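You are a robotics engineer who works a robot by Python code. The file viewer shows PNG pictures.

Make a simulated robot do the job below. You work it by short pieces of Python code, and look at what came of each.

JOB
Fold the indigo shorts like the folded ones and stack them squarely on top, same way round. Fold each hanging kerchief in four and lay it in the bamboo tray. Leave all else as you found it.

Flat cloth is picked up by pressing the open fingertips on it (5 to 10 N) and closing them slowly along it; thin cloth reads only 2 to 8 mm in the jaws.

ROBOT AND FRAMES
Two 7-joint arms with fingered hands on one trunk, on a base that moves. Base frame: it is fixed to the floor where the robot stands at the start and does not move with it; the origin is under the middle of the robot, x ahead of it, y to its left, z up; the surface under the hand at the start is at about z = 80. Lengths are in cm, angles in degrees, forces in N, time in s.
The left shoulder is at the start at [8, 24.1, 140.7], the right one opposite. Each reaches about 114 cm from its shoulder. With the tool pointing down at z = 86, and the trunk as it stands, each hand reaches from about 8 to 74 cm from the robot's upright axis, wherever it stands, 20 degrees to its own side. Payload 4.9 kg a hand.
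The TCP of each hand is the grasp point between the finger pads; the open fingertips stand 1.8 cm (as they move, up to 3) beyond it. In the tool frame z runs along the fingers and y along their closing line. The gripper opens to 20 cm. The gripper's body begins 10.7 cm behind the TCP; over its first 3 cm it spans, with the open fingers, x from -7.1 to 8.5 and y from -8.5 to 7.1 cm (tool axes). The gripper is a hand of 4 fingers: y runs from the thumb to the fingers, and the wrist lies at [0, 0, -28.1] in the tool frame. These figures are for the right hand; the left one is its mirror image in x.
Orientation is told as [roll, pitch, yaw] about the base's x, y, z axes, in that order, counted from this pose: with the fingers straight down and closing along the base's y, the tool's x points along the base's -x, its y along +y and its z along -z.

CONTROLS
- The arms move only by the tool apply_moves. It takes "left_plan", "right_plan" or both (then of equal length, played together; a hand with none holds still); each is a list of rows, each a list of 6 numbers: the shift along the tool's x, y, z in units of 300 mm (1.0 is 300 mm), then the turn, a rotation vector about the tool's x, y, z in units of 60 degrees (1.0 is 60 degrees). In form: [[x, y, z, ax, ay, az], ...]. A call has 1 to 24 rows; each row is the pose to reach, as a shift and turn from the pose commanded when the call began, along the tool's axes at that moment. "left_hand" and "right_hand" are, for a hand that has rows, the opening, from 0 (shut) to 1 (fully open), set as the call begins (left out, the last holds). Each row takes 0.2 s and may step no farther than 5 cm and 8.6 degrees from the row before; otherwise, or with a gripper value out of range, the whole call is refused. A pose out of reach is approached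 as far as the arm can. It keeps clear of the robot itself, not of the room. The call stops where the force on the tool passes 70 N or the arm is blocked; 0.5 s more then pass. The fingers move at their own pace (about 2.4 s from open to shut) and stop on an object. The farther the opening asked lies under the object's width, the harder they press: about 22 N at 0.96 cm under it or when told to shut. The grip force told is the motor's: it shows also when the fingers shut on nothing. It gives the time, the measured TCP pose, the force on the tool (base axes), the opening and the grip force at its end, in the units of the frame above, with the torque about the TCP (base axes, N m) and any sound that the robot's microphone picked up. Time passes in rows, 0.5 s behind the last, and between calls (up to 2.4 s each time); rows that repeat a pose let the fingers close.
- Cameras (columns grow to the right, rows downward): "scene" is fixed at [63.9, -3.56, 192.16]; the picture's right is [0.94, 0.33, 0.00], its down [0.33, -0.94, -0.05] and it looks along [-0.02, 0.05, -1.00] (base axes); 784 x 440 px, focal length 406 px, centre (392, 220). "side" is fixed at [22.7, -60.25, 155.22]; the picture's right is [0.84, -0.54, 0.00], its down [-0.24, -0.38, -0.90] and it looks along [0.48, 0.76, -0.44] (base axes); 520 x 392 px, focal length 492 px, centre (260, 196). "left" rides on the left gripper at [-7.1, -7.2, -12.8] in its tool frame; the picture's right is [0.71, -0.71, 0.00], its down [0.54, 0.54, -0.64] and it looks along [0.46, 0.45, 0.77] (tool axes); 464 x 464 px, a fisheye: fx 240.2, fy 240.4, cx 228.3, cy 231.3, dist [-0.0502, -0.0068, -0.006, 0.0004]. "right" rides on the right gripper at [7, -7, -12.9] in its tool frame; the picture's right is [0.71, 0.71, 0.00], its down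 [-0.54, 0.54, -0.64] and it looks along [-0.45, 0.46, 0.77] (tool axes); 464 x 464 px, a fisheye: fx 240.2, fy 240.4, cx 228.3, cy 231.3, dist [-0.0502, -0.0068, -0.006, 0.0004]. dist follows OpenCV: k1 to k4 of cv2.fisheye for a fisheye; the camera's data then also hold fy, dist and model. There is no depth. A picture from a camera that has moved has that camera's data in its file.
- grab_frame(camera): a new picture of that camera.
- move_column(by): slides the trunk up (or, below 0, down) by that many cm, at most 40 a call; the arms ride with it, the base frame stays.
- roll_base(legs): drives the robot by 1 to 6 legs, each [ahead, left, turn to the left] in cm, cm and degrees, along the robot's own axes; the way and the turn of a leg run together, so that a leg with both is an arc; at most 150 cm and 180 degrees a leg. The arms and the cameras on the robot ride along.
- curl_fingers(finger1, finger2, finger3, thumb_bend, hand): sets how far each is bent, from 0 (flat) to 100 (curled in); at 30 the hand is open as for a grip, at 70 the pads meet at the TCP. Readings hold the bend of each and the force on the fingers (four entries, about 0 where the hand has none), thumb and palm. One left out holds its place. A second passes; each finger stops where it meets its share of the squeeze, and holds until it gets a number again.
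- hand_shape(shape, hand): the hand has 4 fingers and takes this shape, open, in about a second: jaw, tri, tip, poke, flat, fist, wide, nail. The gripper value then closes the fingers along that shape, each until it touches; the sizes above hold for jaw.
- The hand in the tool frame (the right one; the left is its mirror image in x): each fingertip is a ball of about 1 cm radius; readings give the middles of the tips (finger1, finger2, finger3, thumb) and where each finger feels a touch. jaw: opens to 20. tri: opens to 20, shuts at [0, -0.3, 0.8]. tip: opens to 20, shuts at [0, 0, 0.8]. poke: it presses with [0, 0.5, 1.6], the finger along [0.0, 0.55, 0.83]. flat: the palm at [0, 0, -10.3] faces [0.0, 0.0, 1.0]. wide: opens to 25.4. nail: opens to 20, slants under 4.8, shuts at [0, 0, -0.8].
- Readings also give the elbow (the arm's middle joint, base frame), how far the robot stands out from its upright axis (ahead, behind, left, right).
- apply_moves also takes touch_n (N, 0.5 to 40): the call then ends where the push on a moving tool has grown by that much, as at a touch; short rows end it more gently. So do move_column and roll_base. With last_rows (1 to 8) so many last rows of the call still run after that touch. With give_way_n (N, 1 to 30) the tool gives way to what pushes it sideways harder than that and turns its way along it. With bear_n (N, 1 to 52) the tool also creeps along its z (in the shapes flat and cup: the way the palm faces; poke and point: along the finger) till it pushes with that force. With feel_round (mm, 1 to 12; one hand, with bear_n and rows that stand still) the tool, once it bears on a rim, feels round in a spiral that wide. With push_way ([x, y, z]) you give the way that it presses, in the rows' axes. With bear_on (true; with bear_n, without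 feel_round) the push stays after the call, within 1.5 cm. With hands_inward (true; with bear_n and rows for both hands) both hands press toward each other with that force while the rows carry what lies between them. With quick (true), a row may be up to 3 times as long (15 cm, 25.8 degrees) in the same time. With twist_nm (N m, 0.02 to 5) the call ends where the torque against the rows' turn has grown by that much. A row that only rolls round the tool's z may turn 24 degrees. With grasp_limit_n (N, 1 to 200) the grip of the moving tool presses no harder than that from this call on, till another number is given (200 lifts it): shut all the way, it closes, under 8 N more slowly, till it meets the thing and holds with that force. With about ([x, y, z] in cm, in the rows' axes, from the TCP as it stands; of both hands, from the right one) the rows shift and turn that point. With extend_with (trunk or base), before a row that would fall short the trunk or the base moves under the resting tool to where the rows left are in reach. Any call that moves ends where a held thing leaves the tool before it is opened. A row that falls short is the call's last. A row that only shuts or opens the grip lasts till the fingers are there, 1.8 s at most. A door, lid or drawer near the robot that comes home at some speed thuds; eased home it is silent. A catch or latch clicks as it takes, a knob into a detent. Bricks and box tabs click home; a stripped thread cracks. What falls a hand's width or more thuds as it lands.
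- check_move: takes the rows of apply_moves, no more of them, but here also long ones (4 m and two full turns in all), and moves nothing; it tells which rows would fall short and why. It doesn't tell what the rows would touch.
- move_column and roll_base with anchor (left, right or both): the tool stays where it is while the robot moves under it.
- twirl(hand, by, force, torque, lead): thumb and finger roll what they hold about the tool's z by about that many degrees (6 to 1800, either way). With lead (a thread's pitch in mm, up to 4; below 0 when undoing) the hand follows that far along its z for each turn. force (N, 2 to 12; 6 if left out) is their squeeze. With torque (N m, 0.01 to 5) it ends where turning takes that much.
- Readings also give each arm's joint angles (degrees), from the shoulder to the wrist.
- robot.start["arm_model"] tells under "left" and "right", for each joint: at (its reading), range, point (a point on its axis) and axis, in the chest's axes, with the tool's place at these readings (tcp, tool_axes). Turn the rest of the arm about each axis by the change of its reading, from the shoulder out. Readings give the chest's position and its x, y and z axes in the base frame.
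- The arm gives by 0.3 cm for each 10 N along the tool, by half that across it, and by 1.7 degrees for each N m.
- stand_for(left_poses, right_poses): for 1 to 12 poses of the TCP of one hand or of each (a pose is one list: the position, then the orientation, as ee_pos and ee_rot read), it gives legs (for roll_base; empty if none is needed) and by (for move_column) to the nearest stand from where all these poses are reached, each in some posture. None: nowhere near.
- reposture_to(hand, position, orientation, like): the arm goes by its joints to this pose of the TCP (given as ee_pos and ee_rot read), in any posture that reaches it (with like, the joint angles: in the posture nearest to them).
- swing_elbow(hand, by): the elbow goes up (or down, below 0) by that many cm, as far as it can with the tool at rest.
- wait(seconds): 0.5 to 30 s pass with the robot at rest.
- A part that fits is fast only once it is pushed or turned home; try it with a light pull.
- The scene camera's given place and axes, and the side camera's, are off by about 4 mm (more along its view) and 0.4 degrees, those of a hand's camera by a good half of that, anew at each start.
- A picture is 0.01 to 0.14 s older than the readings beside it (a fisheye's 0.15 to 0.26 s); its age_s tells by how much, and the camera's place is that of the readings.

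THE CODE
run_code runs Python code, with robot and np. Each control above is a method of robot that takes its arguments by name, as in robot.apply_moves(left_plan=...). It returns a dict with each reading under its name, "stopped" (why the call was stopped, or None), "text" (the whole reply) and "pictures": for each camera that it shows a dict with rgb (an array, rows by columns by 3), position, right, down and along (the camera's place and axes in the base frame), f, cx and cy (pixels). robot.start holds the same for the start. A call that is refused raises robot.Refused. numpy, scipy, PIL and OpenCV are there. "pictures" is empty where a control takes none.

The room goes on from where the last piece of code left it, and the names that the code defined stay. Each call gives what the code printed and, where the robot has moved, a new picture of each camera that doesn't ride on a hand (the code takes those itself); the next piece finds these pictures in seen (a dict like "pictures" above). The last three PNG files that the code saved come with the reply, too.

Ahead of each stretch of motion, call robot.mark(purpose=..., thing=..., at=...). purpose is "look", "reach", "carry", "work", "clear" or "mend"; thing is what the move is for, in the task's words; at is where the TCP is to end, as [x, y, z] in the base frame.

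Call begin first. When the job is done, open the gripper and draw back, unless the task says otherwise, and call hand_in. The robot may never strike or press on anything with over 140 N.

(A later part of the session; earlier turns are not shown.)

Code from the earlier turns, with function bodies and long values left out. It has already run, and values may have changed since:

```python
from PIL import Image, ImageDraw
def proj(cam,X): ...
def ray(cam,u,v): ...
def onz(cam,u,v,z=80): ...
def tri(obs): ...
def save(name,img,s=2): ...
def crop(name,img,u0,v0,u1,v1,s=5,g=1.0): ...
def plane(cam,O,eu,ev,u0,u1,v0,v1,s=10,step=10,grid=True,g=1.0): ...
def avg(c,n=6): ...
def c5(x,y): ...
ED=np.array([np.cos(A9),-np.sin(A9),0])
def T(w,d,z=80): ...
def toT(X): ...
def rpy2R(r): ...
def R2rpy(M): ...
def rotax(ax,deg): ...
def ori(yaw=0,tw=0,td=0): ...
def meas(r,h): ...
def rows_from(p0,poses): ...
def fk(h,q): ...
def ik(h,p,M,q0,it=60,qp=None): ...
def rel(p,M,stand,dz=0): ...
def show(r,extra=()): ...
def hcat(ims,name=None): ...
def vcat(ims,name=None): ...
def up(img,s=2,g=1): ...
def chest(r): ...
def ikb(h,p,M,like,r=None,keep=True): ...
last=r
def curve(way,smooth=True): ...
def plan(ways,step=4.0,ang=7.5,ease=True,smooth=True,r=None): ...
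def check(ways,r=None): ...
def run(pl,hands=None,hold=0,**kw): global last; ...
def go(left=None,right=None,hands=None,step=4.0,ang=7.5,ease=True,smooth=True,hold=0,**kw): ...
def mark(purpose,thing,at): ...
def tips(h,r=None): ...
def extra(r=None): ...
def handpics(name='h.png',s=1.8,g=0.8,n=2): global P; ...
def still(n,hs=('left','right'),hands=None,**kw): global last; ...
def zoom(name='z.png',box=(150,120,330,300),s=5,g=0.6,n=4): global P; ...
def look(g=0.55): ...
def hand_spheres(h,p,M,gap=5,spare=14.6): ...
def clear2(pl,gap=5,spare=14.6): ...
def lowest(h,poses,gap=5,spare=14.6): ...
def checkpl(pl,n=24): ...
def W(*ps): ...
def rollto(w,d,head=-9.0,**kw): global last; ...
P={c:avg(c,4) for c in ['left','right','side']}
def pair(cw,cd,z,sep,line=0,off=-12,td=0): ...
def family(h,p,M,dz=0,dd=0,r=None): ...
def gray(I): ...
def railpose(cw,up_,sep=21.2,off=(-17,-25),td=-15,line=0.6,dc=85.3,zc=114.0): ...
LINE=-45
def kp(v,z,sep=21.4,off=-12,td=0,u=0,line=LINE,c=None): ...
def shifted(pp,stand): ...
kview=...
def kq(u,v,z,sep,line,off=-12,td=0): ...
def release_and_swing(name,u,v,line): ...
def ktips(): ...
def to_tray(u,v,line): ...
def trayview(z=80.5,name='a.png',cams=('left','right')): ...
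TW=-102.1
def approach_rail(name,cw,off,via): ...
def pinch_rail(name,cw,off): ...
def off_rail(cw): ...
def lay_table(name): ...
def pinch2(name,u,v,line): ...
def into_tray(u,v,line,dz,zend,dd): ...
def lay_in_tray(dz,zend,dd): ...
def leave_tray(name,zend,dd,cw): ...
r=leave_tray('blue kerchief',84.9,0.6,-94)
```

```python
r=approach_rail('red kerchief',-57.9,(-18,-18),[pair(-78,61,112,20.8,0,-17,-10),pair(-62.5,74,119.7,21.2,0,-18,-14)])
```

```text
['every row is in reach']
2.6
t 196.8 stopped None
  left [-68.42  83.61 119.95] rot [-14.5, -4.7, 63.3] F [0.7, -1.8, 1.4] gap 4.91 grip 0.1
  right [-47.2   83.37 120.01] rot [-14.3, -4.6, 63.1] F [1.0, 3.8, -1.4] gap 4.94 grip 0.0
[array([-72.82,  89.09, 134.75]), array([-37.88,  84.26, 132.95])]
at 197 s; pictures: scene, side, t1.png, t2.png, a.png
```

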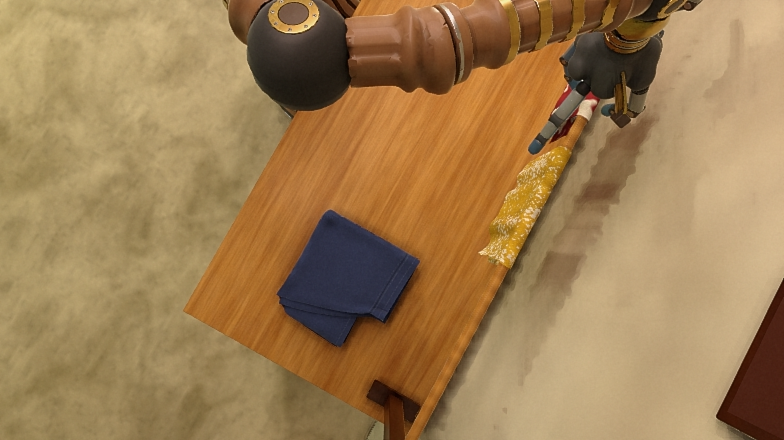

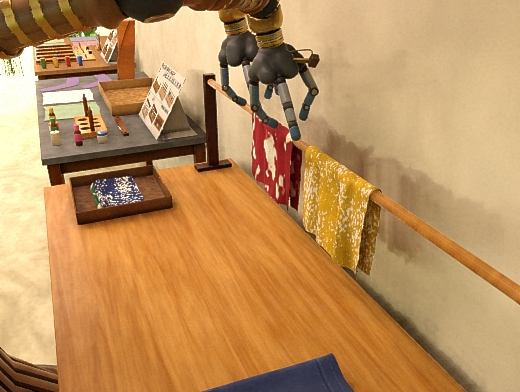

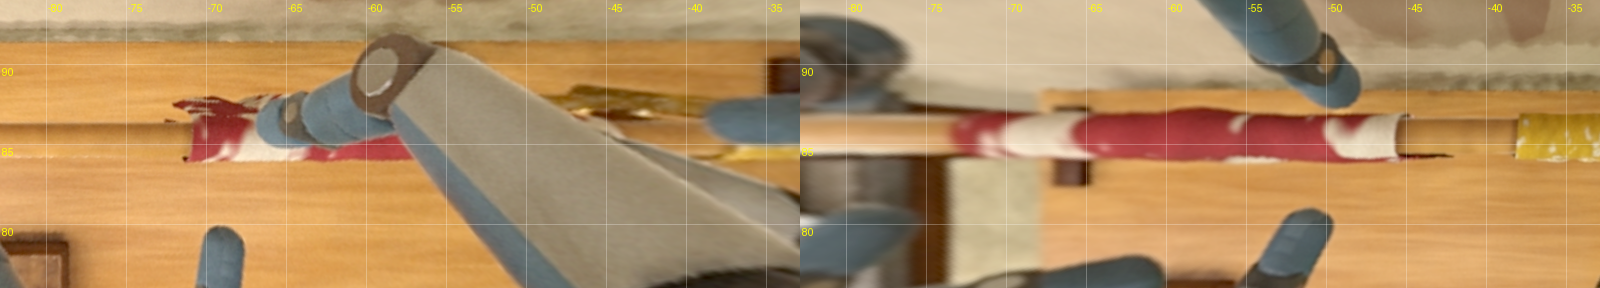

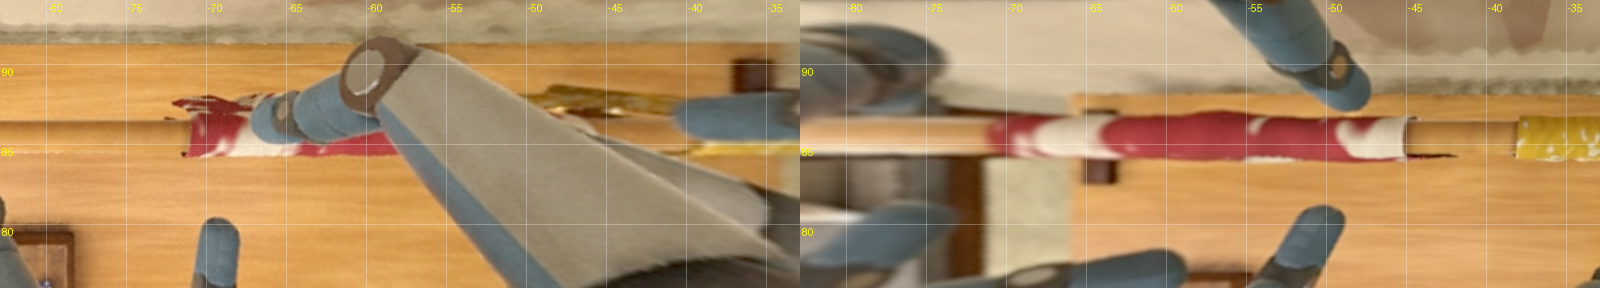

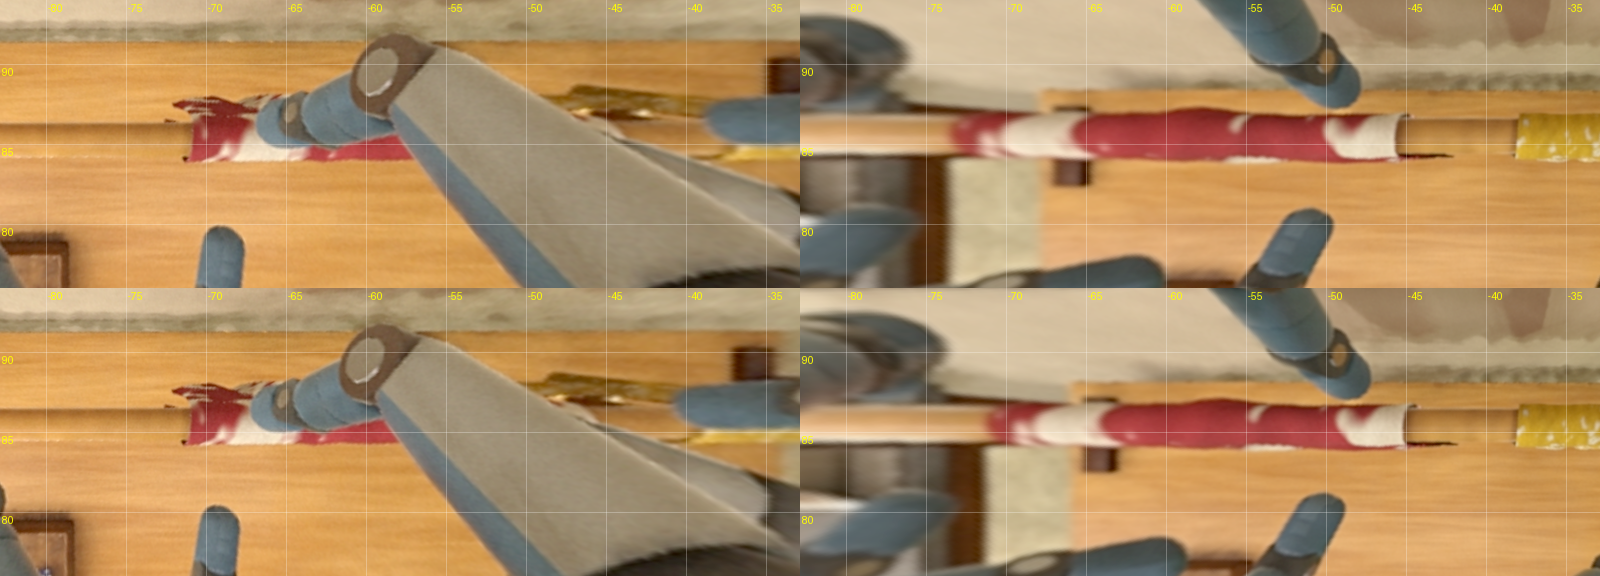

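```python
r=pinch_rail('red kerchief',-58.1,(-18,-18))
```

```text
t 198.2 stopped None
  left [-68.67  84.79 115.36] rot [-14.1, -4.8, 64.1] F [1.0, -0.5, 1.8] gap 4.91 grip 0.1
  right [-47.49  85.09 115.38] rot [-14.1, -4.7, 64.1] F [2.1, 4.4, -0.7] gap 4.94 grip 0.0
t 200.5 stopped None
  left [-68.74  84.8  115.56] rot [-14.2, -4.8, 64.3] F [0.6, -0.1, 5.0] gap 1.51 grip 9.3
       fingertips [[-12.68, -0.01, 0.14], [0.24, 1.83, 0.93], [12.55, 0.0, -0.05], [0.03, -1.99, 0.86]]
  right [-47.56  85.16 115.62] rot [-14.3, -4.7, 64.4] F [3.1, 3.5, 4.2] gap 1.38 grip 8.8
       fingertips [[12.42, -0.09, 0.17], [0.26, 2.21, 0.99], [-12.62, -0.05, 0.19], [0.03, -1.81, 0.85]]
t 203.6 stopped None
  left [-68.64  84.23 117.17] rot [-14.1, -4.8, 64.1] F [1.9, -0.6, 0.9] gap 1.17 grip 4.0
       fingertips [[-12.59, 0.05, 0.05], [0.05, 1.01, 0.53], [12.64, -0.03, 0.22], [0.05, -1.31, 0.68]]
  right [-47.38  84.43 117.03] rot [-14.2, -4.7, 64.2] F [2.6, 3.5, -0.9] gap 0.94 grip 6.7
       fingertips [[11.71, 0.02, 0.58], [0.03, 1.28, 0.46], [-11.76, 0.07, 0.58], [-0.02, -0.82, 0.62]]
t 205.3 stopped None
  left [-68.85  83.51 121.97] rot [-14.7, -3.5, 66.9] F [1.1, -0.9, 0.6] gap 1.04 grip 5.2
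  right [-47.35  83.75 122.07] rot [-14.6, -3.5, 67.0] F [1.9, 4.7, -1.0] gap 0.68 grip 11.7
at 205 s; pictures: scene, side, z.png
```

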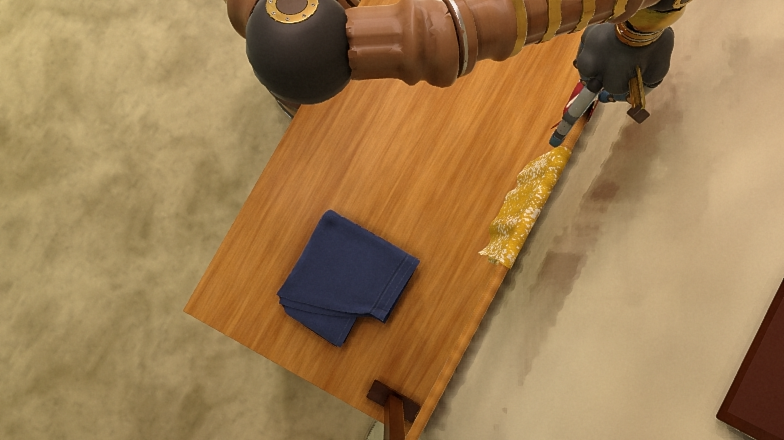

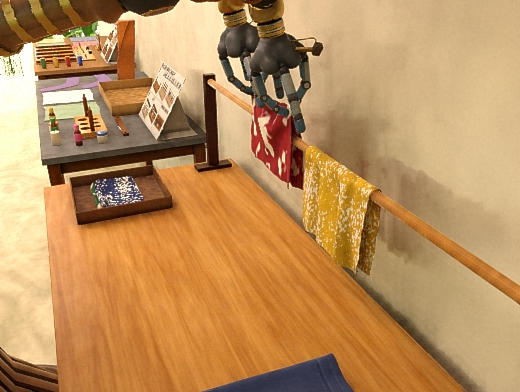

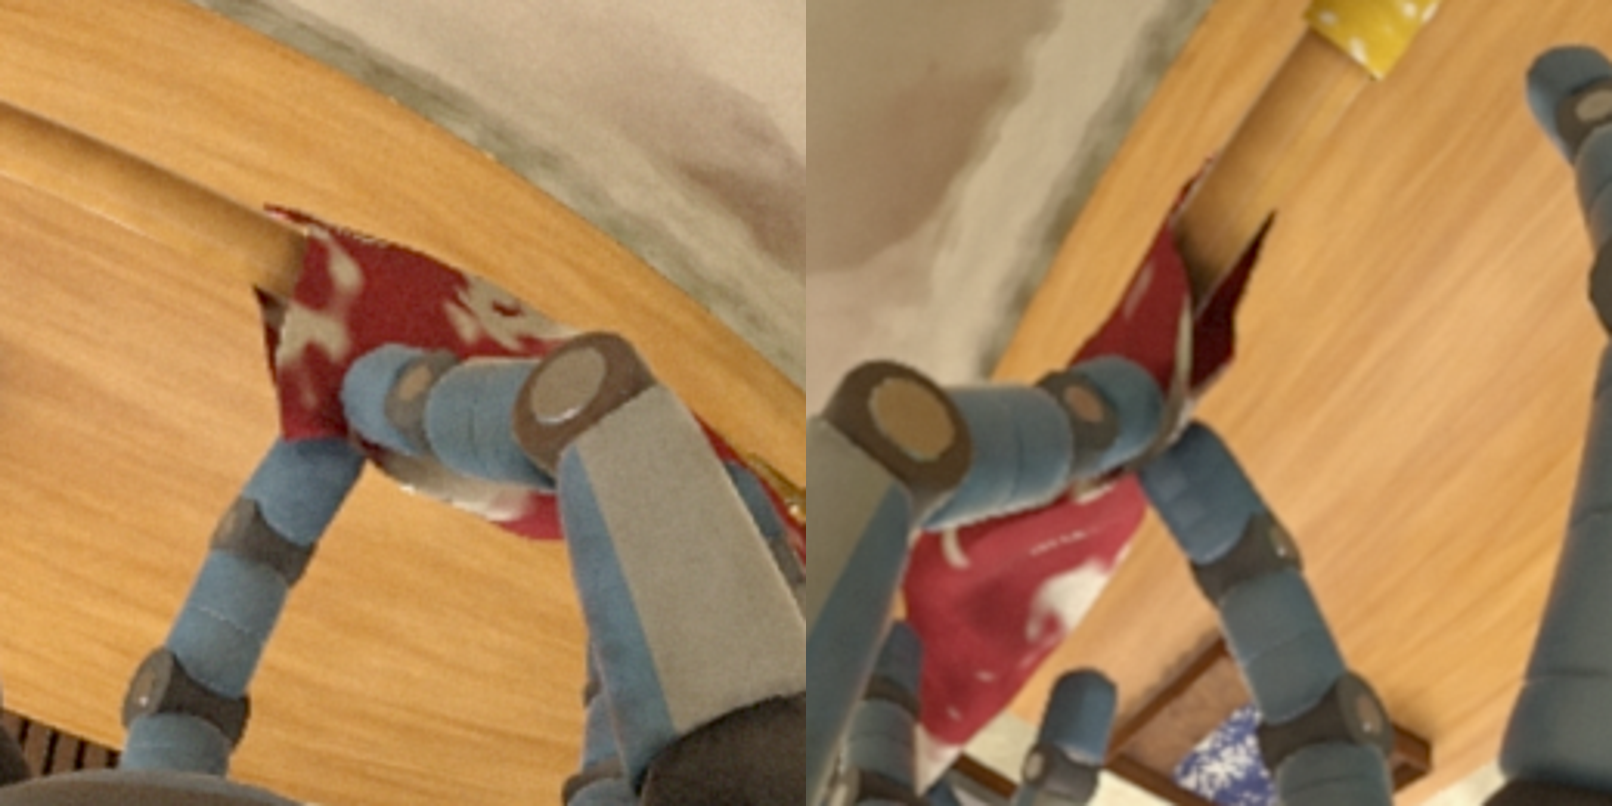

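```python
r=off_rail(-58.1)
```

```text
['every row is in reach']
t 212.0 stopped None
  left [-49.64  67.61 107.99] rot [0.3, 0.1, 24.4] F [0.8, 0.8, 0.5] gap 0.62 grip 5.1
  right [-34.59  52.21 107.82] rot [0.3, 0.1, 24.0] F [-0.1, 2.6, -0.3] gap 0.6 grip 12.4
at 212 s; pictures: scene, side, a.png, z.png
```

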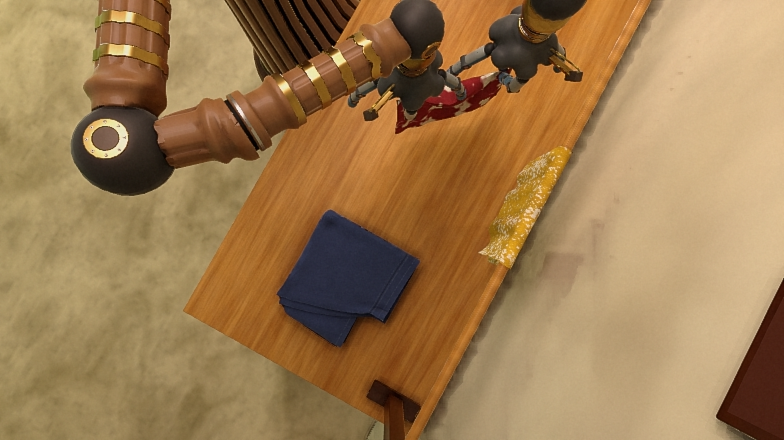

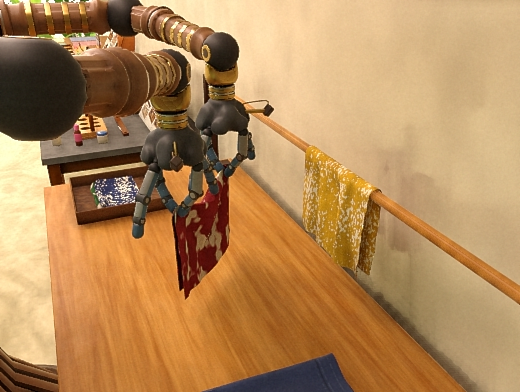

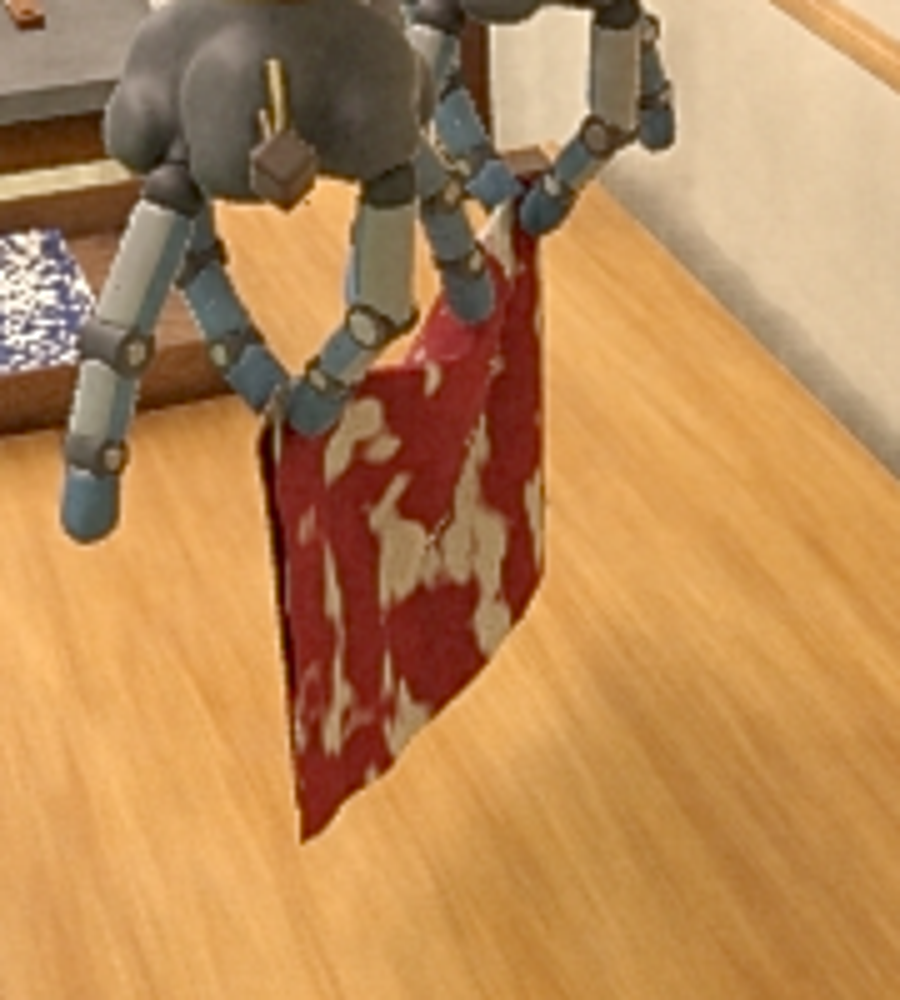

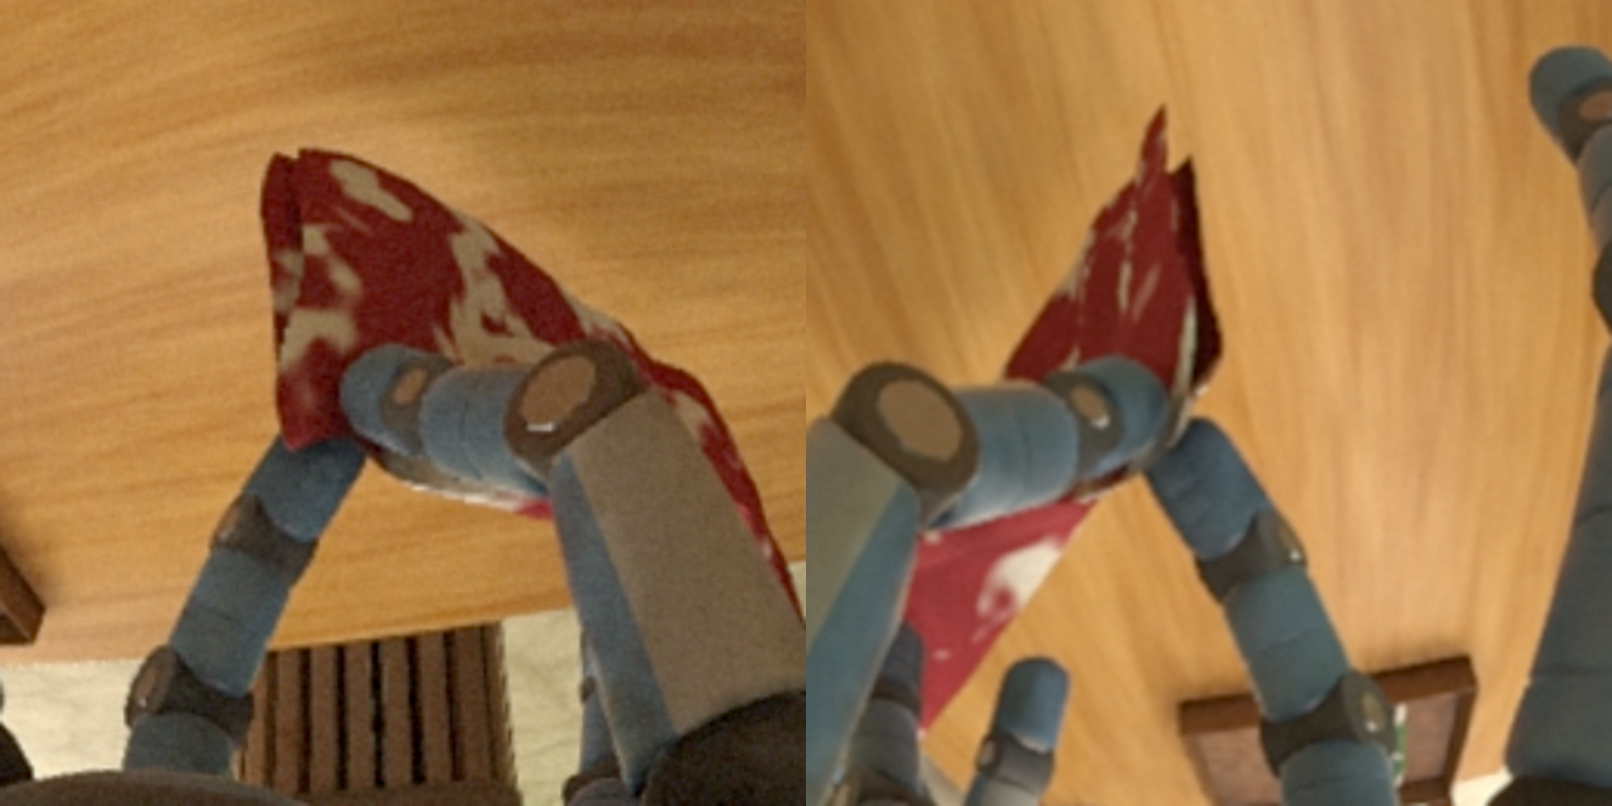

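```python
SEP=22.6
def lay_table(name):
    mark('work',name,kp(-10.3,83)['right'][0])
    lay=[kp(14,105.3,SEP,td=-2),kp(12.3,102,SEP,td=-5),kp(8.5,98,SEP,td=-9),kp(0,92,SEP,td=-15),kp(-7,87,SEP,td=-22),kp(-10.3,83.1,SEP,td=-25)]
    pl=plan(W(*lay),step=2.4); res=checkpl(pl); assert 'every row is in reach' in res['text']
    r=run(pl); show(r); handpics(g=0.7,n=2); kview(); return r
def release_and_swing(name,u,v,line):
    mark('clear',name,kp(-10.8,86)['right'][0])
    go(**W(kp(-10.5,83.6,SEP,td=-24)),hands=dict(left=0.18,right=0.18),hold=1)
    mark('reach',name,kq(u,v,82,18,line)['right'][0])
    ways=W(kp(-11,86.5,SEP,td=-19),kq(-0.3,-8,89,20.8,-22,-13,-8),kq(-0.6,-3,88.5,19,18,-12,-2),kq(u,v,85.5,18,line))
    pl=plan(ways); res=checkpl(pl); assert 'every row is in reach' in res['text']
    r=run(pl); show(r); handpics(g=0.7,n=2); kview(); ktips(); return r
r=lay_table('red kerchief')
```

```text
['every row is in reach']
t 217.0 stopped None
  left [-67.32  50.81  83.09] rot [-24.8, -5.0, 24.9] F [1.0, 0.7, 0.0] gap 0.6 grip 5.6
  right [-51.33  34.9   83.07] rot [-24.8, -5.3, 25.2] F [-0.3, 1.9, -0.4] gap 0.6 grip 11.7
at 218 s; pictures: scene, side, h.png, a.png
```

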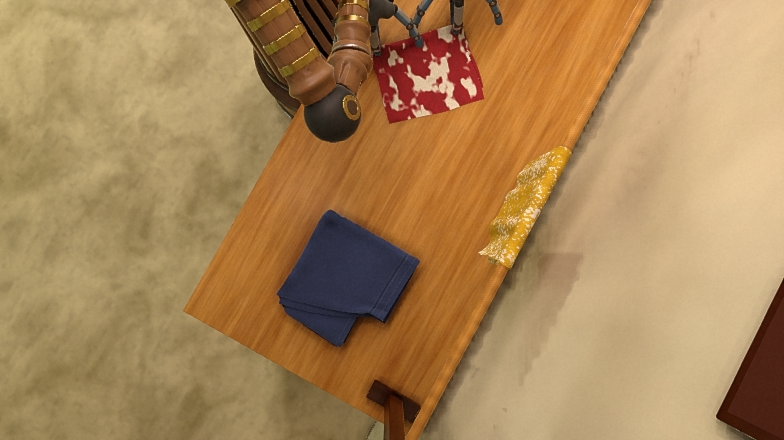

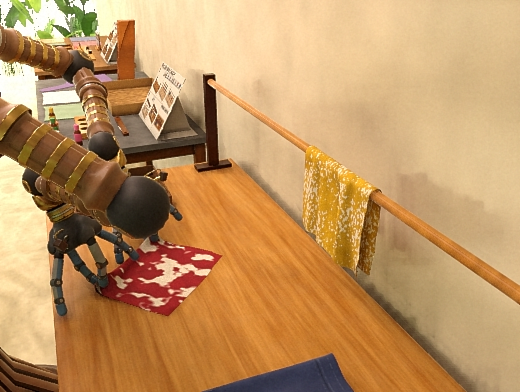

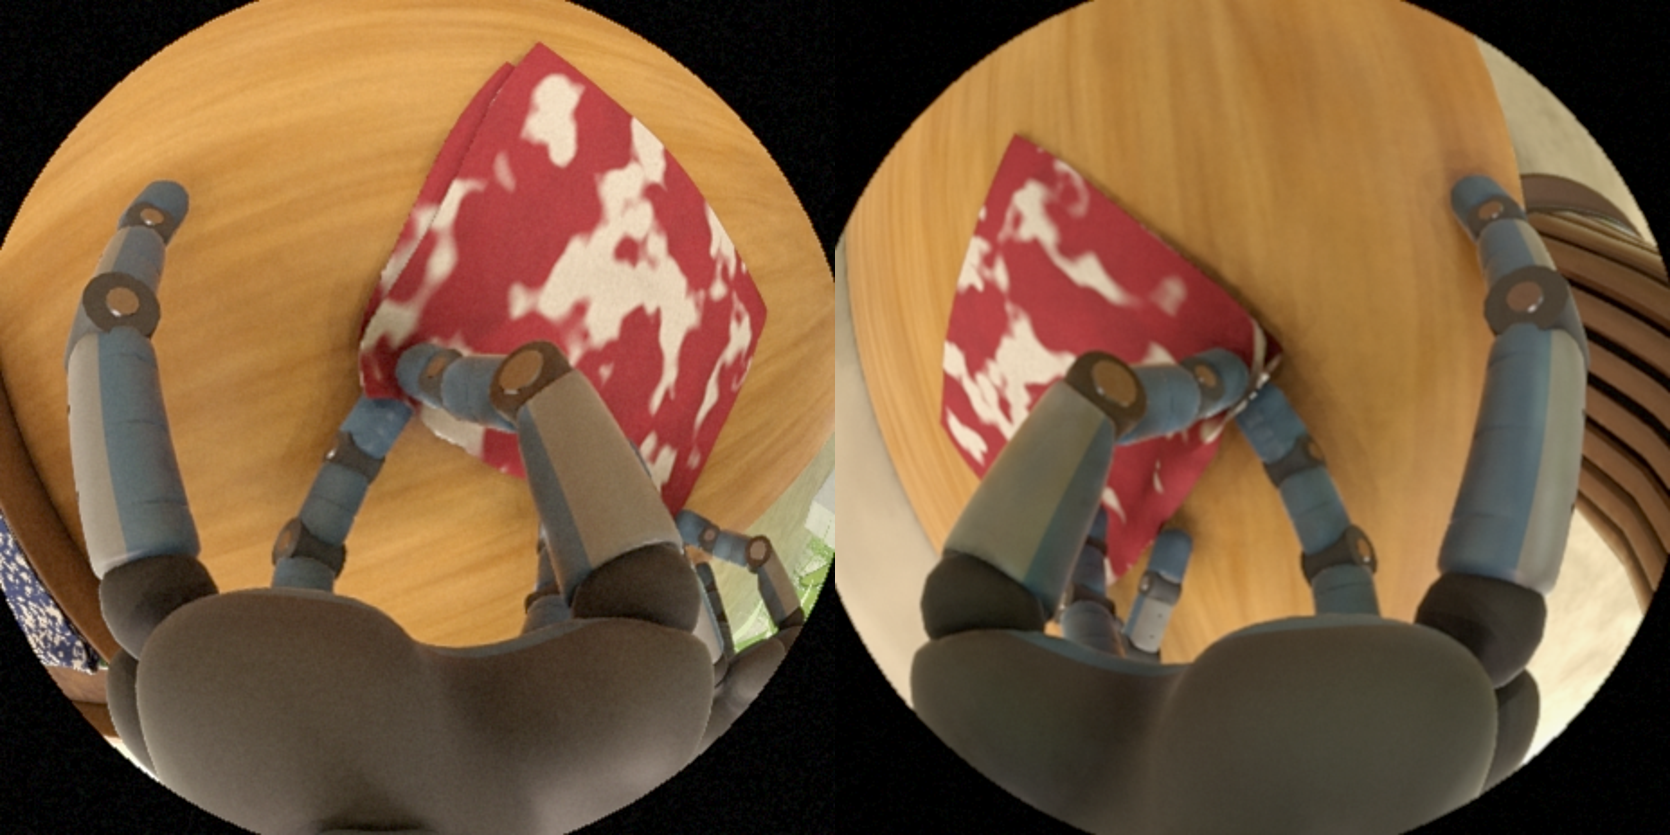

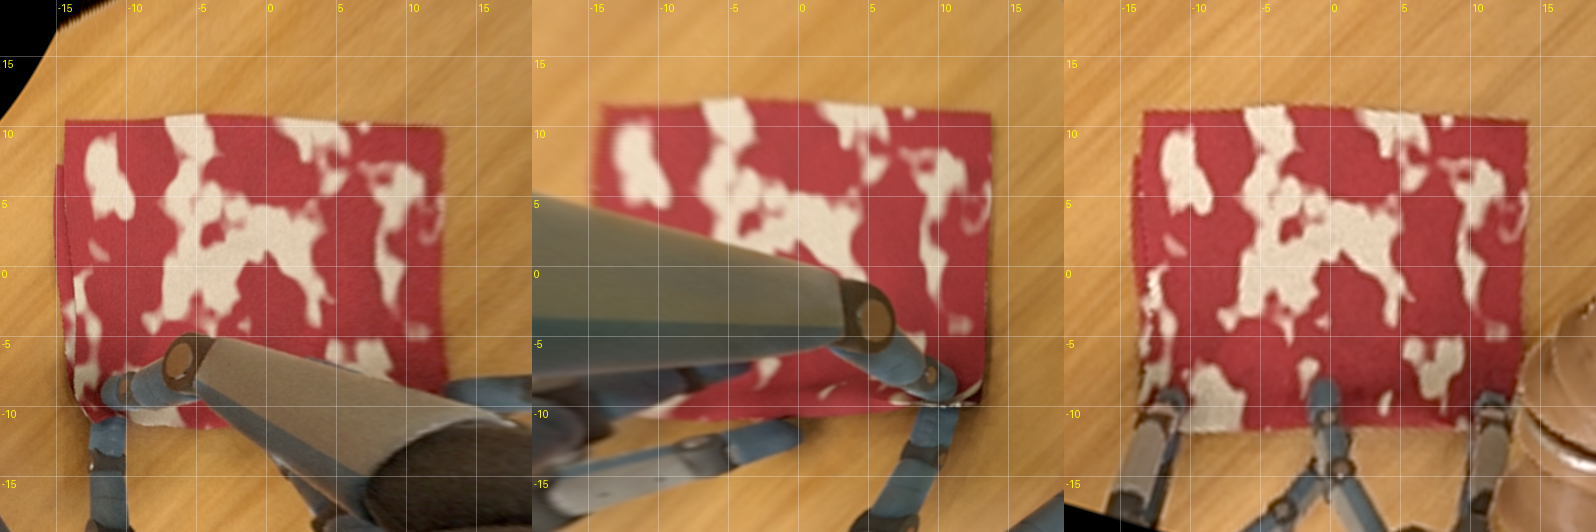

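```python
upw=W(kp(-9.5,90,SEP,td=-15),kp(-10,99,SEP,td=-6),kp(-11.5,106,SEP,td=0))
dn=W(kp(-9.8,102.6,SEP,td=4),kp(-6,98.5,SEP,td=9),kp(2.5,92,SEP,td=15),kp(9.5,87,SEP,td=22),kp(12.8,83.1,SEP,td=25))
pl=plan({h:upw[h]+dn[h] for h in upw},step=2.4); res=checkpl(pl)
dmax=[]
for h in pl:
    for p,M in pl[h]:
        a,ra=hand_spheres(h,p,M,0.3,11.8); hi=a[:,2]+ra>92
        dmax.append(((a@ED)+ra)[hi].max())
print('farthest d above z92',max(dmax),lowest('left',pl['left'][-1:],0.3,11.8),lowest('right',pl['right'][-1:],0.3,11.8))
if 'every row is in reach' in res['text'] and max(dmax)<82.5:
    mark('mend','red kerchief',kp(12.8,83.1)['right'][0])
    r=go(**upw,step=2.6); show(r)
    P['side']=avg('side',1); crop('b.png',P['side']['rgb'],40,130,240,330,5,g=0.7)
    r=go(**dn,step=2.4); show(r); handpics(g=0.7,n=2); kview()
```

```text
['left hand would fall short: row 24 (row 24: the arm is stretched; short by 0.5 cm and 0.0 degrees; the last pose is in reach with the trunk moved by -5.0 cm; with extend_with the robot looks for a place from which the rows are in reach)', 'right hand would fall short: row 6, 7, 8, 9, 10, 11, 12 (row 6: joint 4 at its end (1 is at the shoulder); short by 2.0 cm and 2.0 degrees; another posture of the arm reaches the last pose; with extend_with the robot looks for a place from which the rows are in reach)']
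farthest d above z92 82.24034412267402 [80.6] [80.6]
at 218 s; pictures: scene, side
```

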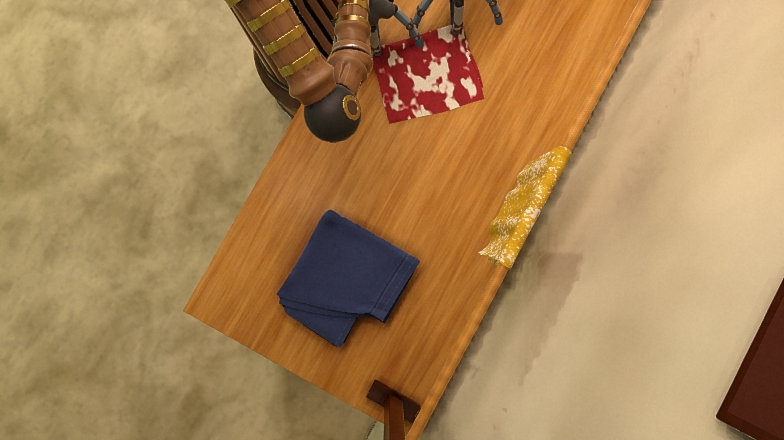

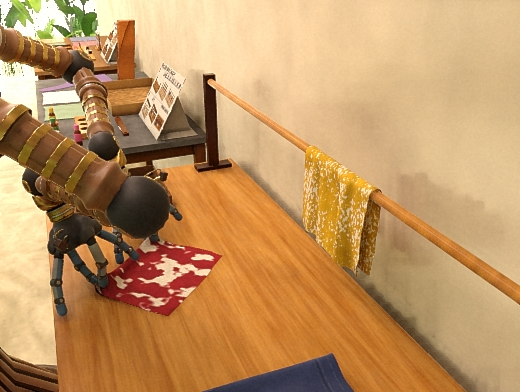

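```python
import inspect
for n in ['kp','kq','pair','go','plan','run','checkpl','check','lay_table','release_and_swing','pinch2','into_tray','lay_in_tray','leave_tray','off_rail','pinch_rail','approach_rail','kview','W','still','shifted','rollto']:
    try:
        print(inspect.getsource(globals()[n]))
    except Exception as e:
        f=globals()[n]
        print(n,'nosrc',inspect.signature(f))
show(last)
kview()
```

```text
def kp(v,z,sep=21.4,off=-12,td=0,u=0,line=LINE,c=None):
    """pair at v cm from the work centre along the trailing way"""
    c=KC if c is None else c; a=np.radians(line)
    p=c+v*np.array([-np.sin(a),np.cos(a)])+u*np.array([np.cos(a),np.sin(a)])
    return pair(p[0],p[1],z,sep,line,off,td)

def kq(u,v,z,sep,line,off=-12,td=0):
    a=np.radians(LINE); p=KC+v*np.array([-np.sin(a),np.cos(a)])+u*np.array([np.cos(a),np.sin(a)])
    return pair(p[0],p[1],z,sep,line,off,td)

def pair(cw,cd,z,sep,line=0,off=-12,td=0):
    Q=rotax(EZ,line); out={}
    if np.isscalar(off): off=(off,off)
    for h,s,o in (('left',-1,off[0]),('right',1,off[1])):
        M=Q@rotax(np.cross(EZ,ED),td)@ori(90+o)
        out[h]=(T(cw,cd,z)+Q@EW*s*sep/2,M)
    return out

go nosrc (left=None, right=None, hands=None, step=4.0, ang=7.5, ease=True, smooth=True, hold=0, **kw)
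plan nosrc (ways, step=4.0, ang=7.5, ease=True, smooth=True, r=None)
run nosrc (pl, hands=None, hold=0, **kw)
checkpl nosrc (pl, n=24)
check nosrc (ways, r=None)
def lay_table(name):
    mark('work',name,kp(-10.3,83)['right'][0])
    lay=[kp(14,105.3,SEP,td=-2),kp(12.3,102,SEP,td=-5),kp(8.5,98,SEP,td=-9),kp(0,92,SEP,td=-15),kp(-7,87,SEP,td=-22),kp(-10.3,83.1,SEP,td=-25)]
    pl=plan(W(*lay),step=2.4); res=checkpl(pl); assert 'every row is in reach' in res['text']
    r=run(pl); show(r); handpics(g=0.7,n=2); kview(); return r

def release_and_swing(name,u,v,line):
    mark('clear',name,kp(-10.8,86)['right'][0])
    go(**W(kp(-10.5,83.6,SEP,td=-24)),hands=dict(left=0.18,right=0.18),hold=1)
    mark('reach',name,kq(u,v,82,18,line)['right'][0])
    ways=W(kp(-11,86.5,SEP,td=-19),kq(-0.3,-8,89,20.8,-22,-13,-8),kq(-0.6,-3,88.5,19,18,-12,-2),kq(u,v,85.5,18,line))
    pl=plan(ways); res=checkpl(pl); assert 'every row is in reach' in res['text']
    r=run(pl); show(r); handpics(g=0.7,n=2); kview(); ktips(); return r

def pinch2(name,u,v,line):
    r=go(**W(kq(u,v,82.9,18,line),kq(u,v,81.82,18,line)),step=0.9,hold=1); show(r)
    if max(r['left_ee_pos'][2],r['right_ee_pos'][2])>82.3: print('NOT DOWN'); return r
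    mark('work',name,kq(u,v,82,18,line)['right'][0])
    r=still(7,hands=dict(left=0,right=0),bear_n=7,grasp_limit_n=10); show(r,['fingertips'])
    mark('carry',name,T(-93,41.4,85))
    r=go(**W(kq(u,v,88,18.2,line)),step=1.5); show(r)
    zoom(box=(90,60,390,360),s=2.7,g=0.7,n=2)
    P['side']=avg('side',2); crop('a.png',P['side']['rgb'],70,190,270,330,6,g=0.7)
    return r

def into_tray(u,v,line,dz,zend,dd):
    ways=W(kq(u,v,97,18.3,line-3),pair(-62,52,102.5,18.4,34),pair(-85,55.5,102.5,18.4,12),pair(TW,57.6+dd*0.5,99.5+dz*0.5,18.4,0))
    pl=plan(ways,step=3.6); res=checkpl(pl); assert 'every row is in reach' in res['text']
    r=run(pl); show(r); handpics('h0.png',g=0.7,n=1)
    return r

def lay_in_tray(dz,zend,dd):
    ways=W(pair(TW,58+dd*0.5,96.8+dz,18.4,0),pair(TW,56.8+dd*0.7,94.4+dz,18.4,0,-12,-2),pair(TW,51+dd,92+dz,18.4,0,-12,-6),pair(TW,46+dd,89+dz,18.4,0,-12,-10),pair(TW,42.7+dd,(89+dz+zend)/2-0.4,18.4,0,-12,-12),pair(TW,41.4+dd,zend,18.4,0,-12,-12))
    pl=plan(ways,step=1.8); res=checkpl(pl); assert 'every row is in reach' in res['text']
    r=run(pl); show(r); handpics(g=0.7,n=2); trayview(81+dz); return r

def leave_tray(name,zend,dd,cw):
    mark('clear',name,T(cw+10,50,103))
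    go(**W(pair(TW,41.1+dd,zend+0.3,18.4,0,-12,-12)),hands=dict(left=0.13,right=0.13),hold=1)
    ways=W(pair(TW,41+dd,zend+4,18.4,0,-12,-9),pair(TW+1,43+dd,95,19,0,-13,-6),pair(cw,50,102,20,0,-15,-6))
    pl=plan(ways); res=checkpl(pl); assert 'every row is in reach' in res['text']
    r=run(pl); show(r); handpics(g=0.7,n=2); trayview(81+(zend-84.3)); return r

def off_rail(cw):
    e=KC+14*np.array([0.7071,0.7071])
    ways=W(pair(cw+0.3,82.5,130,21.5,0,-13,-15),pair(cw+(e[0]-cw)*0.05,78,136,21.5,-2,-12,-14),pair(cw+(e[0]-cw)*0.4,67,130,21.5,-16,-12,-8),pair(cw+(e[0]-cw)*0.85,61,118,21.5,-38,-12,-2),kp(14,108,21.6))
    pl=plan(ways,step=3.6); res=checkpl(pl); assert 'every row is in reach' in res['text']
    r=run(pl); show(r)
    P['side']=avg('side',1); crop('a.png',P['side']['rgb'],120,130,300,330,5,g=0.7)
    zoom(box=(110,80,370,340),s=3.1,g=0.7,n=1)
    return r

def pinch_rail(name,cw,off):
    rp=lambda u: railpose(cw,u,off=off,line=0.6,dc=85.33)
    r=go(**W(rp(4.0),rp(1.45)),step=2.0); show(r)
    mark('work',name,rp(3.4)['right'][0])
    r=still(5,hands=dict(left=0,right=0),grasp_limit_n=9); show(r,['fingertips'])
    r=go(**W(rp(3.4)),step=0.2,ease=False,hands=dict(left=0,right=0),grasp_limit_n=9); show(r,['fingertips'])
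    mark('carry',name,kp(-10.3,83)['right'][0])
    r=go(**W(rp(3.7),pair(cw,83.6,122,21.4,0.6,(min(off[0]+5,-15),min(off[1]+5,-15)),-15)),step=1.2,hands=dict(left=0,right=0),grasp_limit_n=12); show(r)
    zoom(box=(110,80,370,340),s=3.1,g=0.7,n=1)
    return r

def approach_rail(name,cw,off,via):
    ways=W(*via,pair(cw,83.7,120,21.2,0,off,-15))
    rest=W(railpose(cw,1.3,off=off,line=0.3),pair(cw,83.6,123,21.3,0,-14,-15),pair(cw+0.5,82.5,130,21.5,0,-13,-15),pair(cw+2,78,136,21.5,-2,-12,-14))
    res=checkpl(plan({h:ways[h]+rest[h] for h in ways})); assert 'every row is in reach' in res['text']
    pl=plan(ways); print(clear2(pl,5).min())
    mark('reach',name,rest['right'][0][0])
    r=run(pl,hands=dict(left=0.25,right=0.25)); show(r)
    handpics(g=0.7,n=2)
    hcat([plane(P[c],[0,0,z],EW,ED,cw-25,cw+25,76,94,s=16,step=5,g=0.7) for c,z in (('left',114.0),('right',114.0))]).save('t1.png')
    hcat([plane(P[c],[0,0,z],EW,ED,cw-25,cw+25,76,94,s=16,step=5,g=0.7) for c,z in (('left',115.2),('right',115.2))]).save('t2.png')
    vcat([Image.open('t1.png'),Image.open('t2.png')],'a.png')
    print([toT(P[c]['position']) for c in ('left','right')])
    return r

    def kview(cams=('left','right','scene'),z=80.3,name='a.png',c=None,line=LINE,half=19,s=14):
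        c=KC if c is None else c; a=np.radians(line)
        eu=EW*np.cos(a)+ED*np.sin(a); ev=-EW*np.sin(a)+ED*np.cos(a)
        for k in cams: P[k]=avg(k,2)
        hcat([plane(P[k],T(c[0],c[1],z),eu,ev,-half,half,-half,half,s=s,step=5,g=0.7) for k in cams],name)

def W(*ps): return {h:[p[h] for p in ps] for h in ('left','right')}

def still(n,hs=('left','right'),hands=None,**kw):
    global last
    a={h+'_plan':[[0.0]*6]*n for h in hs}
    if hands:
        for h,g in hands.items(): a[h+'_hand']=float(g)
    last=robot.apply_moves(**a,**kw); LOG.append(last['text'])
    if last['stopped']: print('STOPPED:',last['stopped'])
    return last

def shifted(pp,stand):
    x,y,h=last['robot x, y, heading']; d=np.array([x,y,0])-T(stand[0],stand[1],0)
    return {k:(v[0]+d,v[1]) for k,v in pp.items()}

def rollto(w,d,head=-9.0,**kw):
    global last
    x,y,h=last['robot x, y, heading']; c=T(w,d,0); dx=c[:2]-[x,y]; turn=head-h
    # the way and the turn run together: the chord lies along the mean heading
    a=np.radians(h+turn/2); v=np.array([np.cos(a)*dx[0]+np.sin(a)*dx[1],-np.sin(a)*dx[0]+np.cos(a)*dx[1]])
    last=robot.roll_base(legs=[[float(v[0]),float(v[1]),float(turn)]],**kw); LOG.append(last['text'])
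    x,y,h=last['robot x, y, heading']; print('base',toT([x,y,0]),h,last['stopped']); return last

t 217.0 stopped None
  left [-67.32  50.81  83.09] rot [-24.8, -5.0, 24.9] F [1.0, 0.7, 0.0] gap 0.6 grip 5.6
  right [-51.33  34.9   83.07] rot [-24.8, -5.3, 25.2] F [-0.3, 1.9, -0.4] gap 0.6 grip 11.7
at 218 s; pictures: a.png
```

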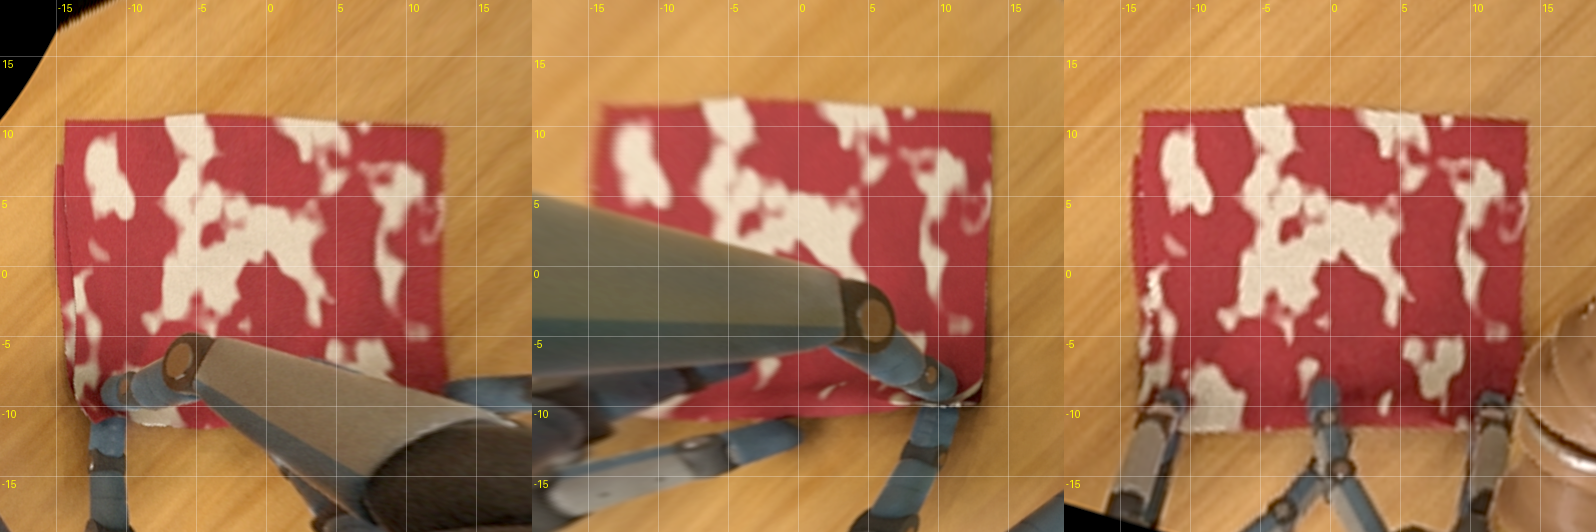

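```python
def relay_ways(v0,tde,u=0,td0=6,line=LINE):
    k=lambda v,z,td,uu=u: kp(v,z,SEP,td=td,u=uu,line=line)
    up=[kp(-9.3,90,SEP,td=-14),kp((v0-9.3)/2+0.5,99,SEP,td=td0-8,u=u*0.6,line=(LINE+line)/2),k(v0,105.5,td0)]
    dn=[k(v0+1.7,102.4,td0+1),k(v0+5.5,98.3,td0+(tde-td0)*0.3),k(v0+14,92,td0+(tde-td0)*0.6),k(v0+21,87,td0+(tde-td0)*0.9),k(v0+24.3,83.1,tde)]
    return up,dn
for v0,tde,u,td0 in [(-9,18,0,8),(-8,15,0,6),(-10,20,0,10),(-11,22,0,12),(-10,20,-3,8),(-9,20,3,10)]:
    up,dn=relay_ways(v0,tde,u,td0)
    print('==',v0,tde,u,td0)
    pl=plan(W(*up,*dn),step=2.6); res=checkpl(pl)
P['scene']=avg('scene',2); Image.fromarray(P['scene']['rgb'].astype('uint8')).resize((1568,880)).save('a.png')
```

```text
== -9 18 0 8
['right hand would fall short: row 6, 7, 8, 9, 10 (row 6: joint 4 at its end (1 is at the shoulder); short by 1.8 cm and 2.0 degrees; another posture of the arm reaches the last pose; with extend_with the robot looks for a place from which the rows are in reach)']
== -8 15 0 6
['right hand would fall short: row 6, 7, 8, 9, 10 (row 6: joint 4 at its end (1 is at the shoulder); short by 1.8 cm and 2.0 degrees; another posture of the arm reaches the last pose; with extend_with the robot looks for a place from which the rows are in reach)']
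== -10 20 0 10
['right hand would fall short: row 6, 7, 8, 9, 10 (row 6: joint 4 at its end (1 is at the shoulder); short by 1.8 cm and 3.0 degrees; another posture of the arm reaches the last pose; with extend_with the robot looks for a place from which the rows are in reach)']
== -11 22 0 12
['right hand would fall short: row 6, 7, 8, 9, 10 (row 6: joint 4 at its end (1 is at the shoulder); short by 1.0 cm and 2.0 degrees; another posture of the arm reaches the last pose; with extend_with the robot looks for a place from which the rows are in reach)']
== -10 20 -3 8
['every row is in reach']
== -9 20 3 10
['right hand would fall short: row 5, 6, 7, 8, 9, 10, 11 (row 5: joint 4 at its end (1 is at the shoulder); short by 0.6 cm and 1.0 degrees; another posture of the arm reaches the last pose; with extend_with the robot looks for a place from which the rows are in reach)']
at 218 s; pictures: scene, side, a.png
```

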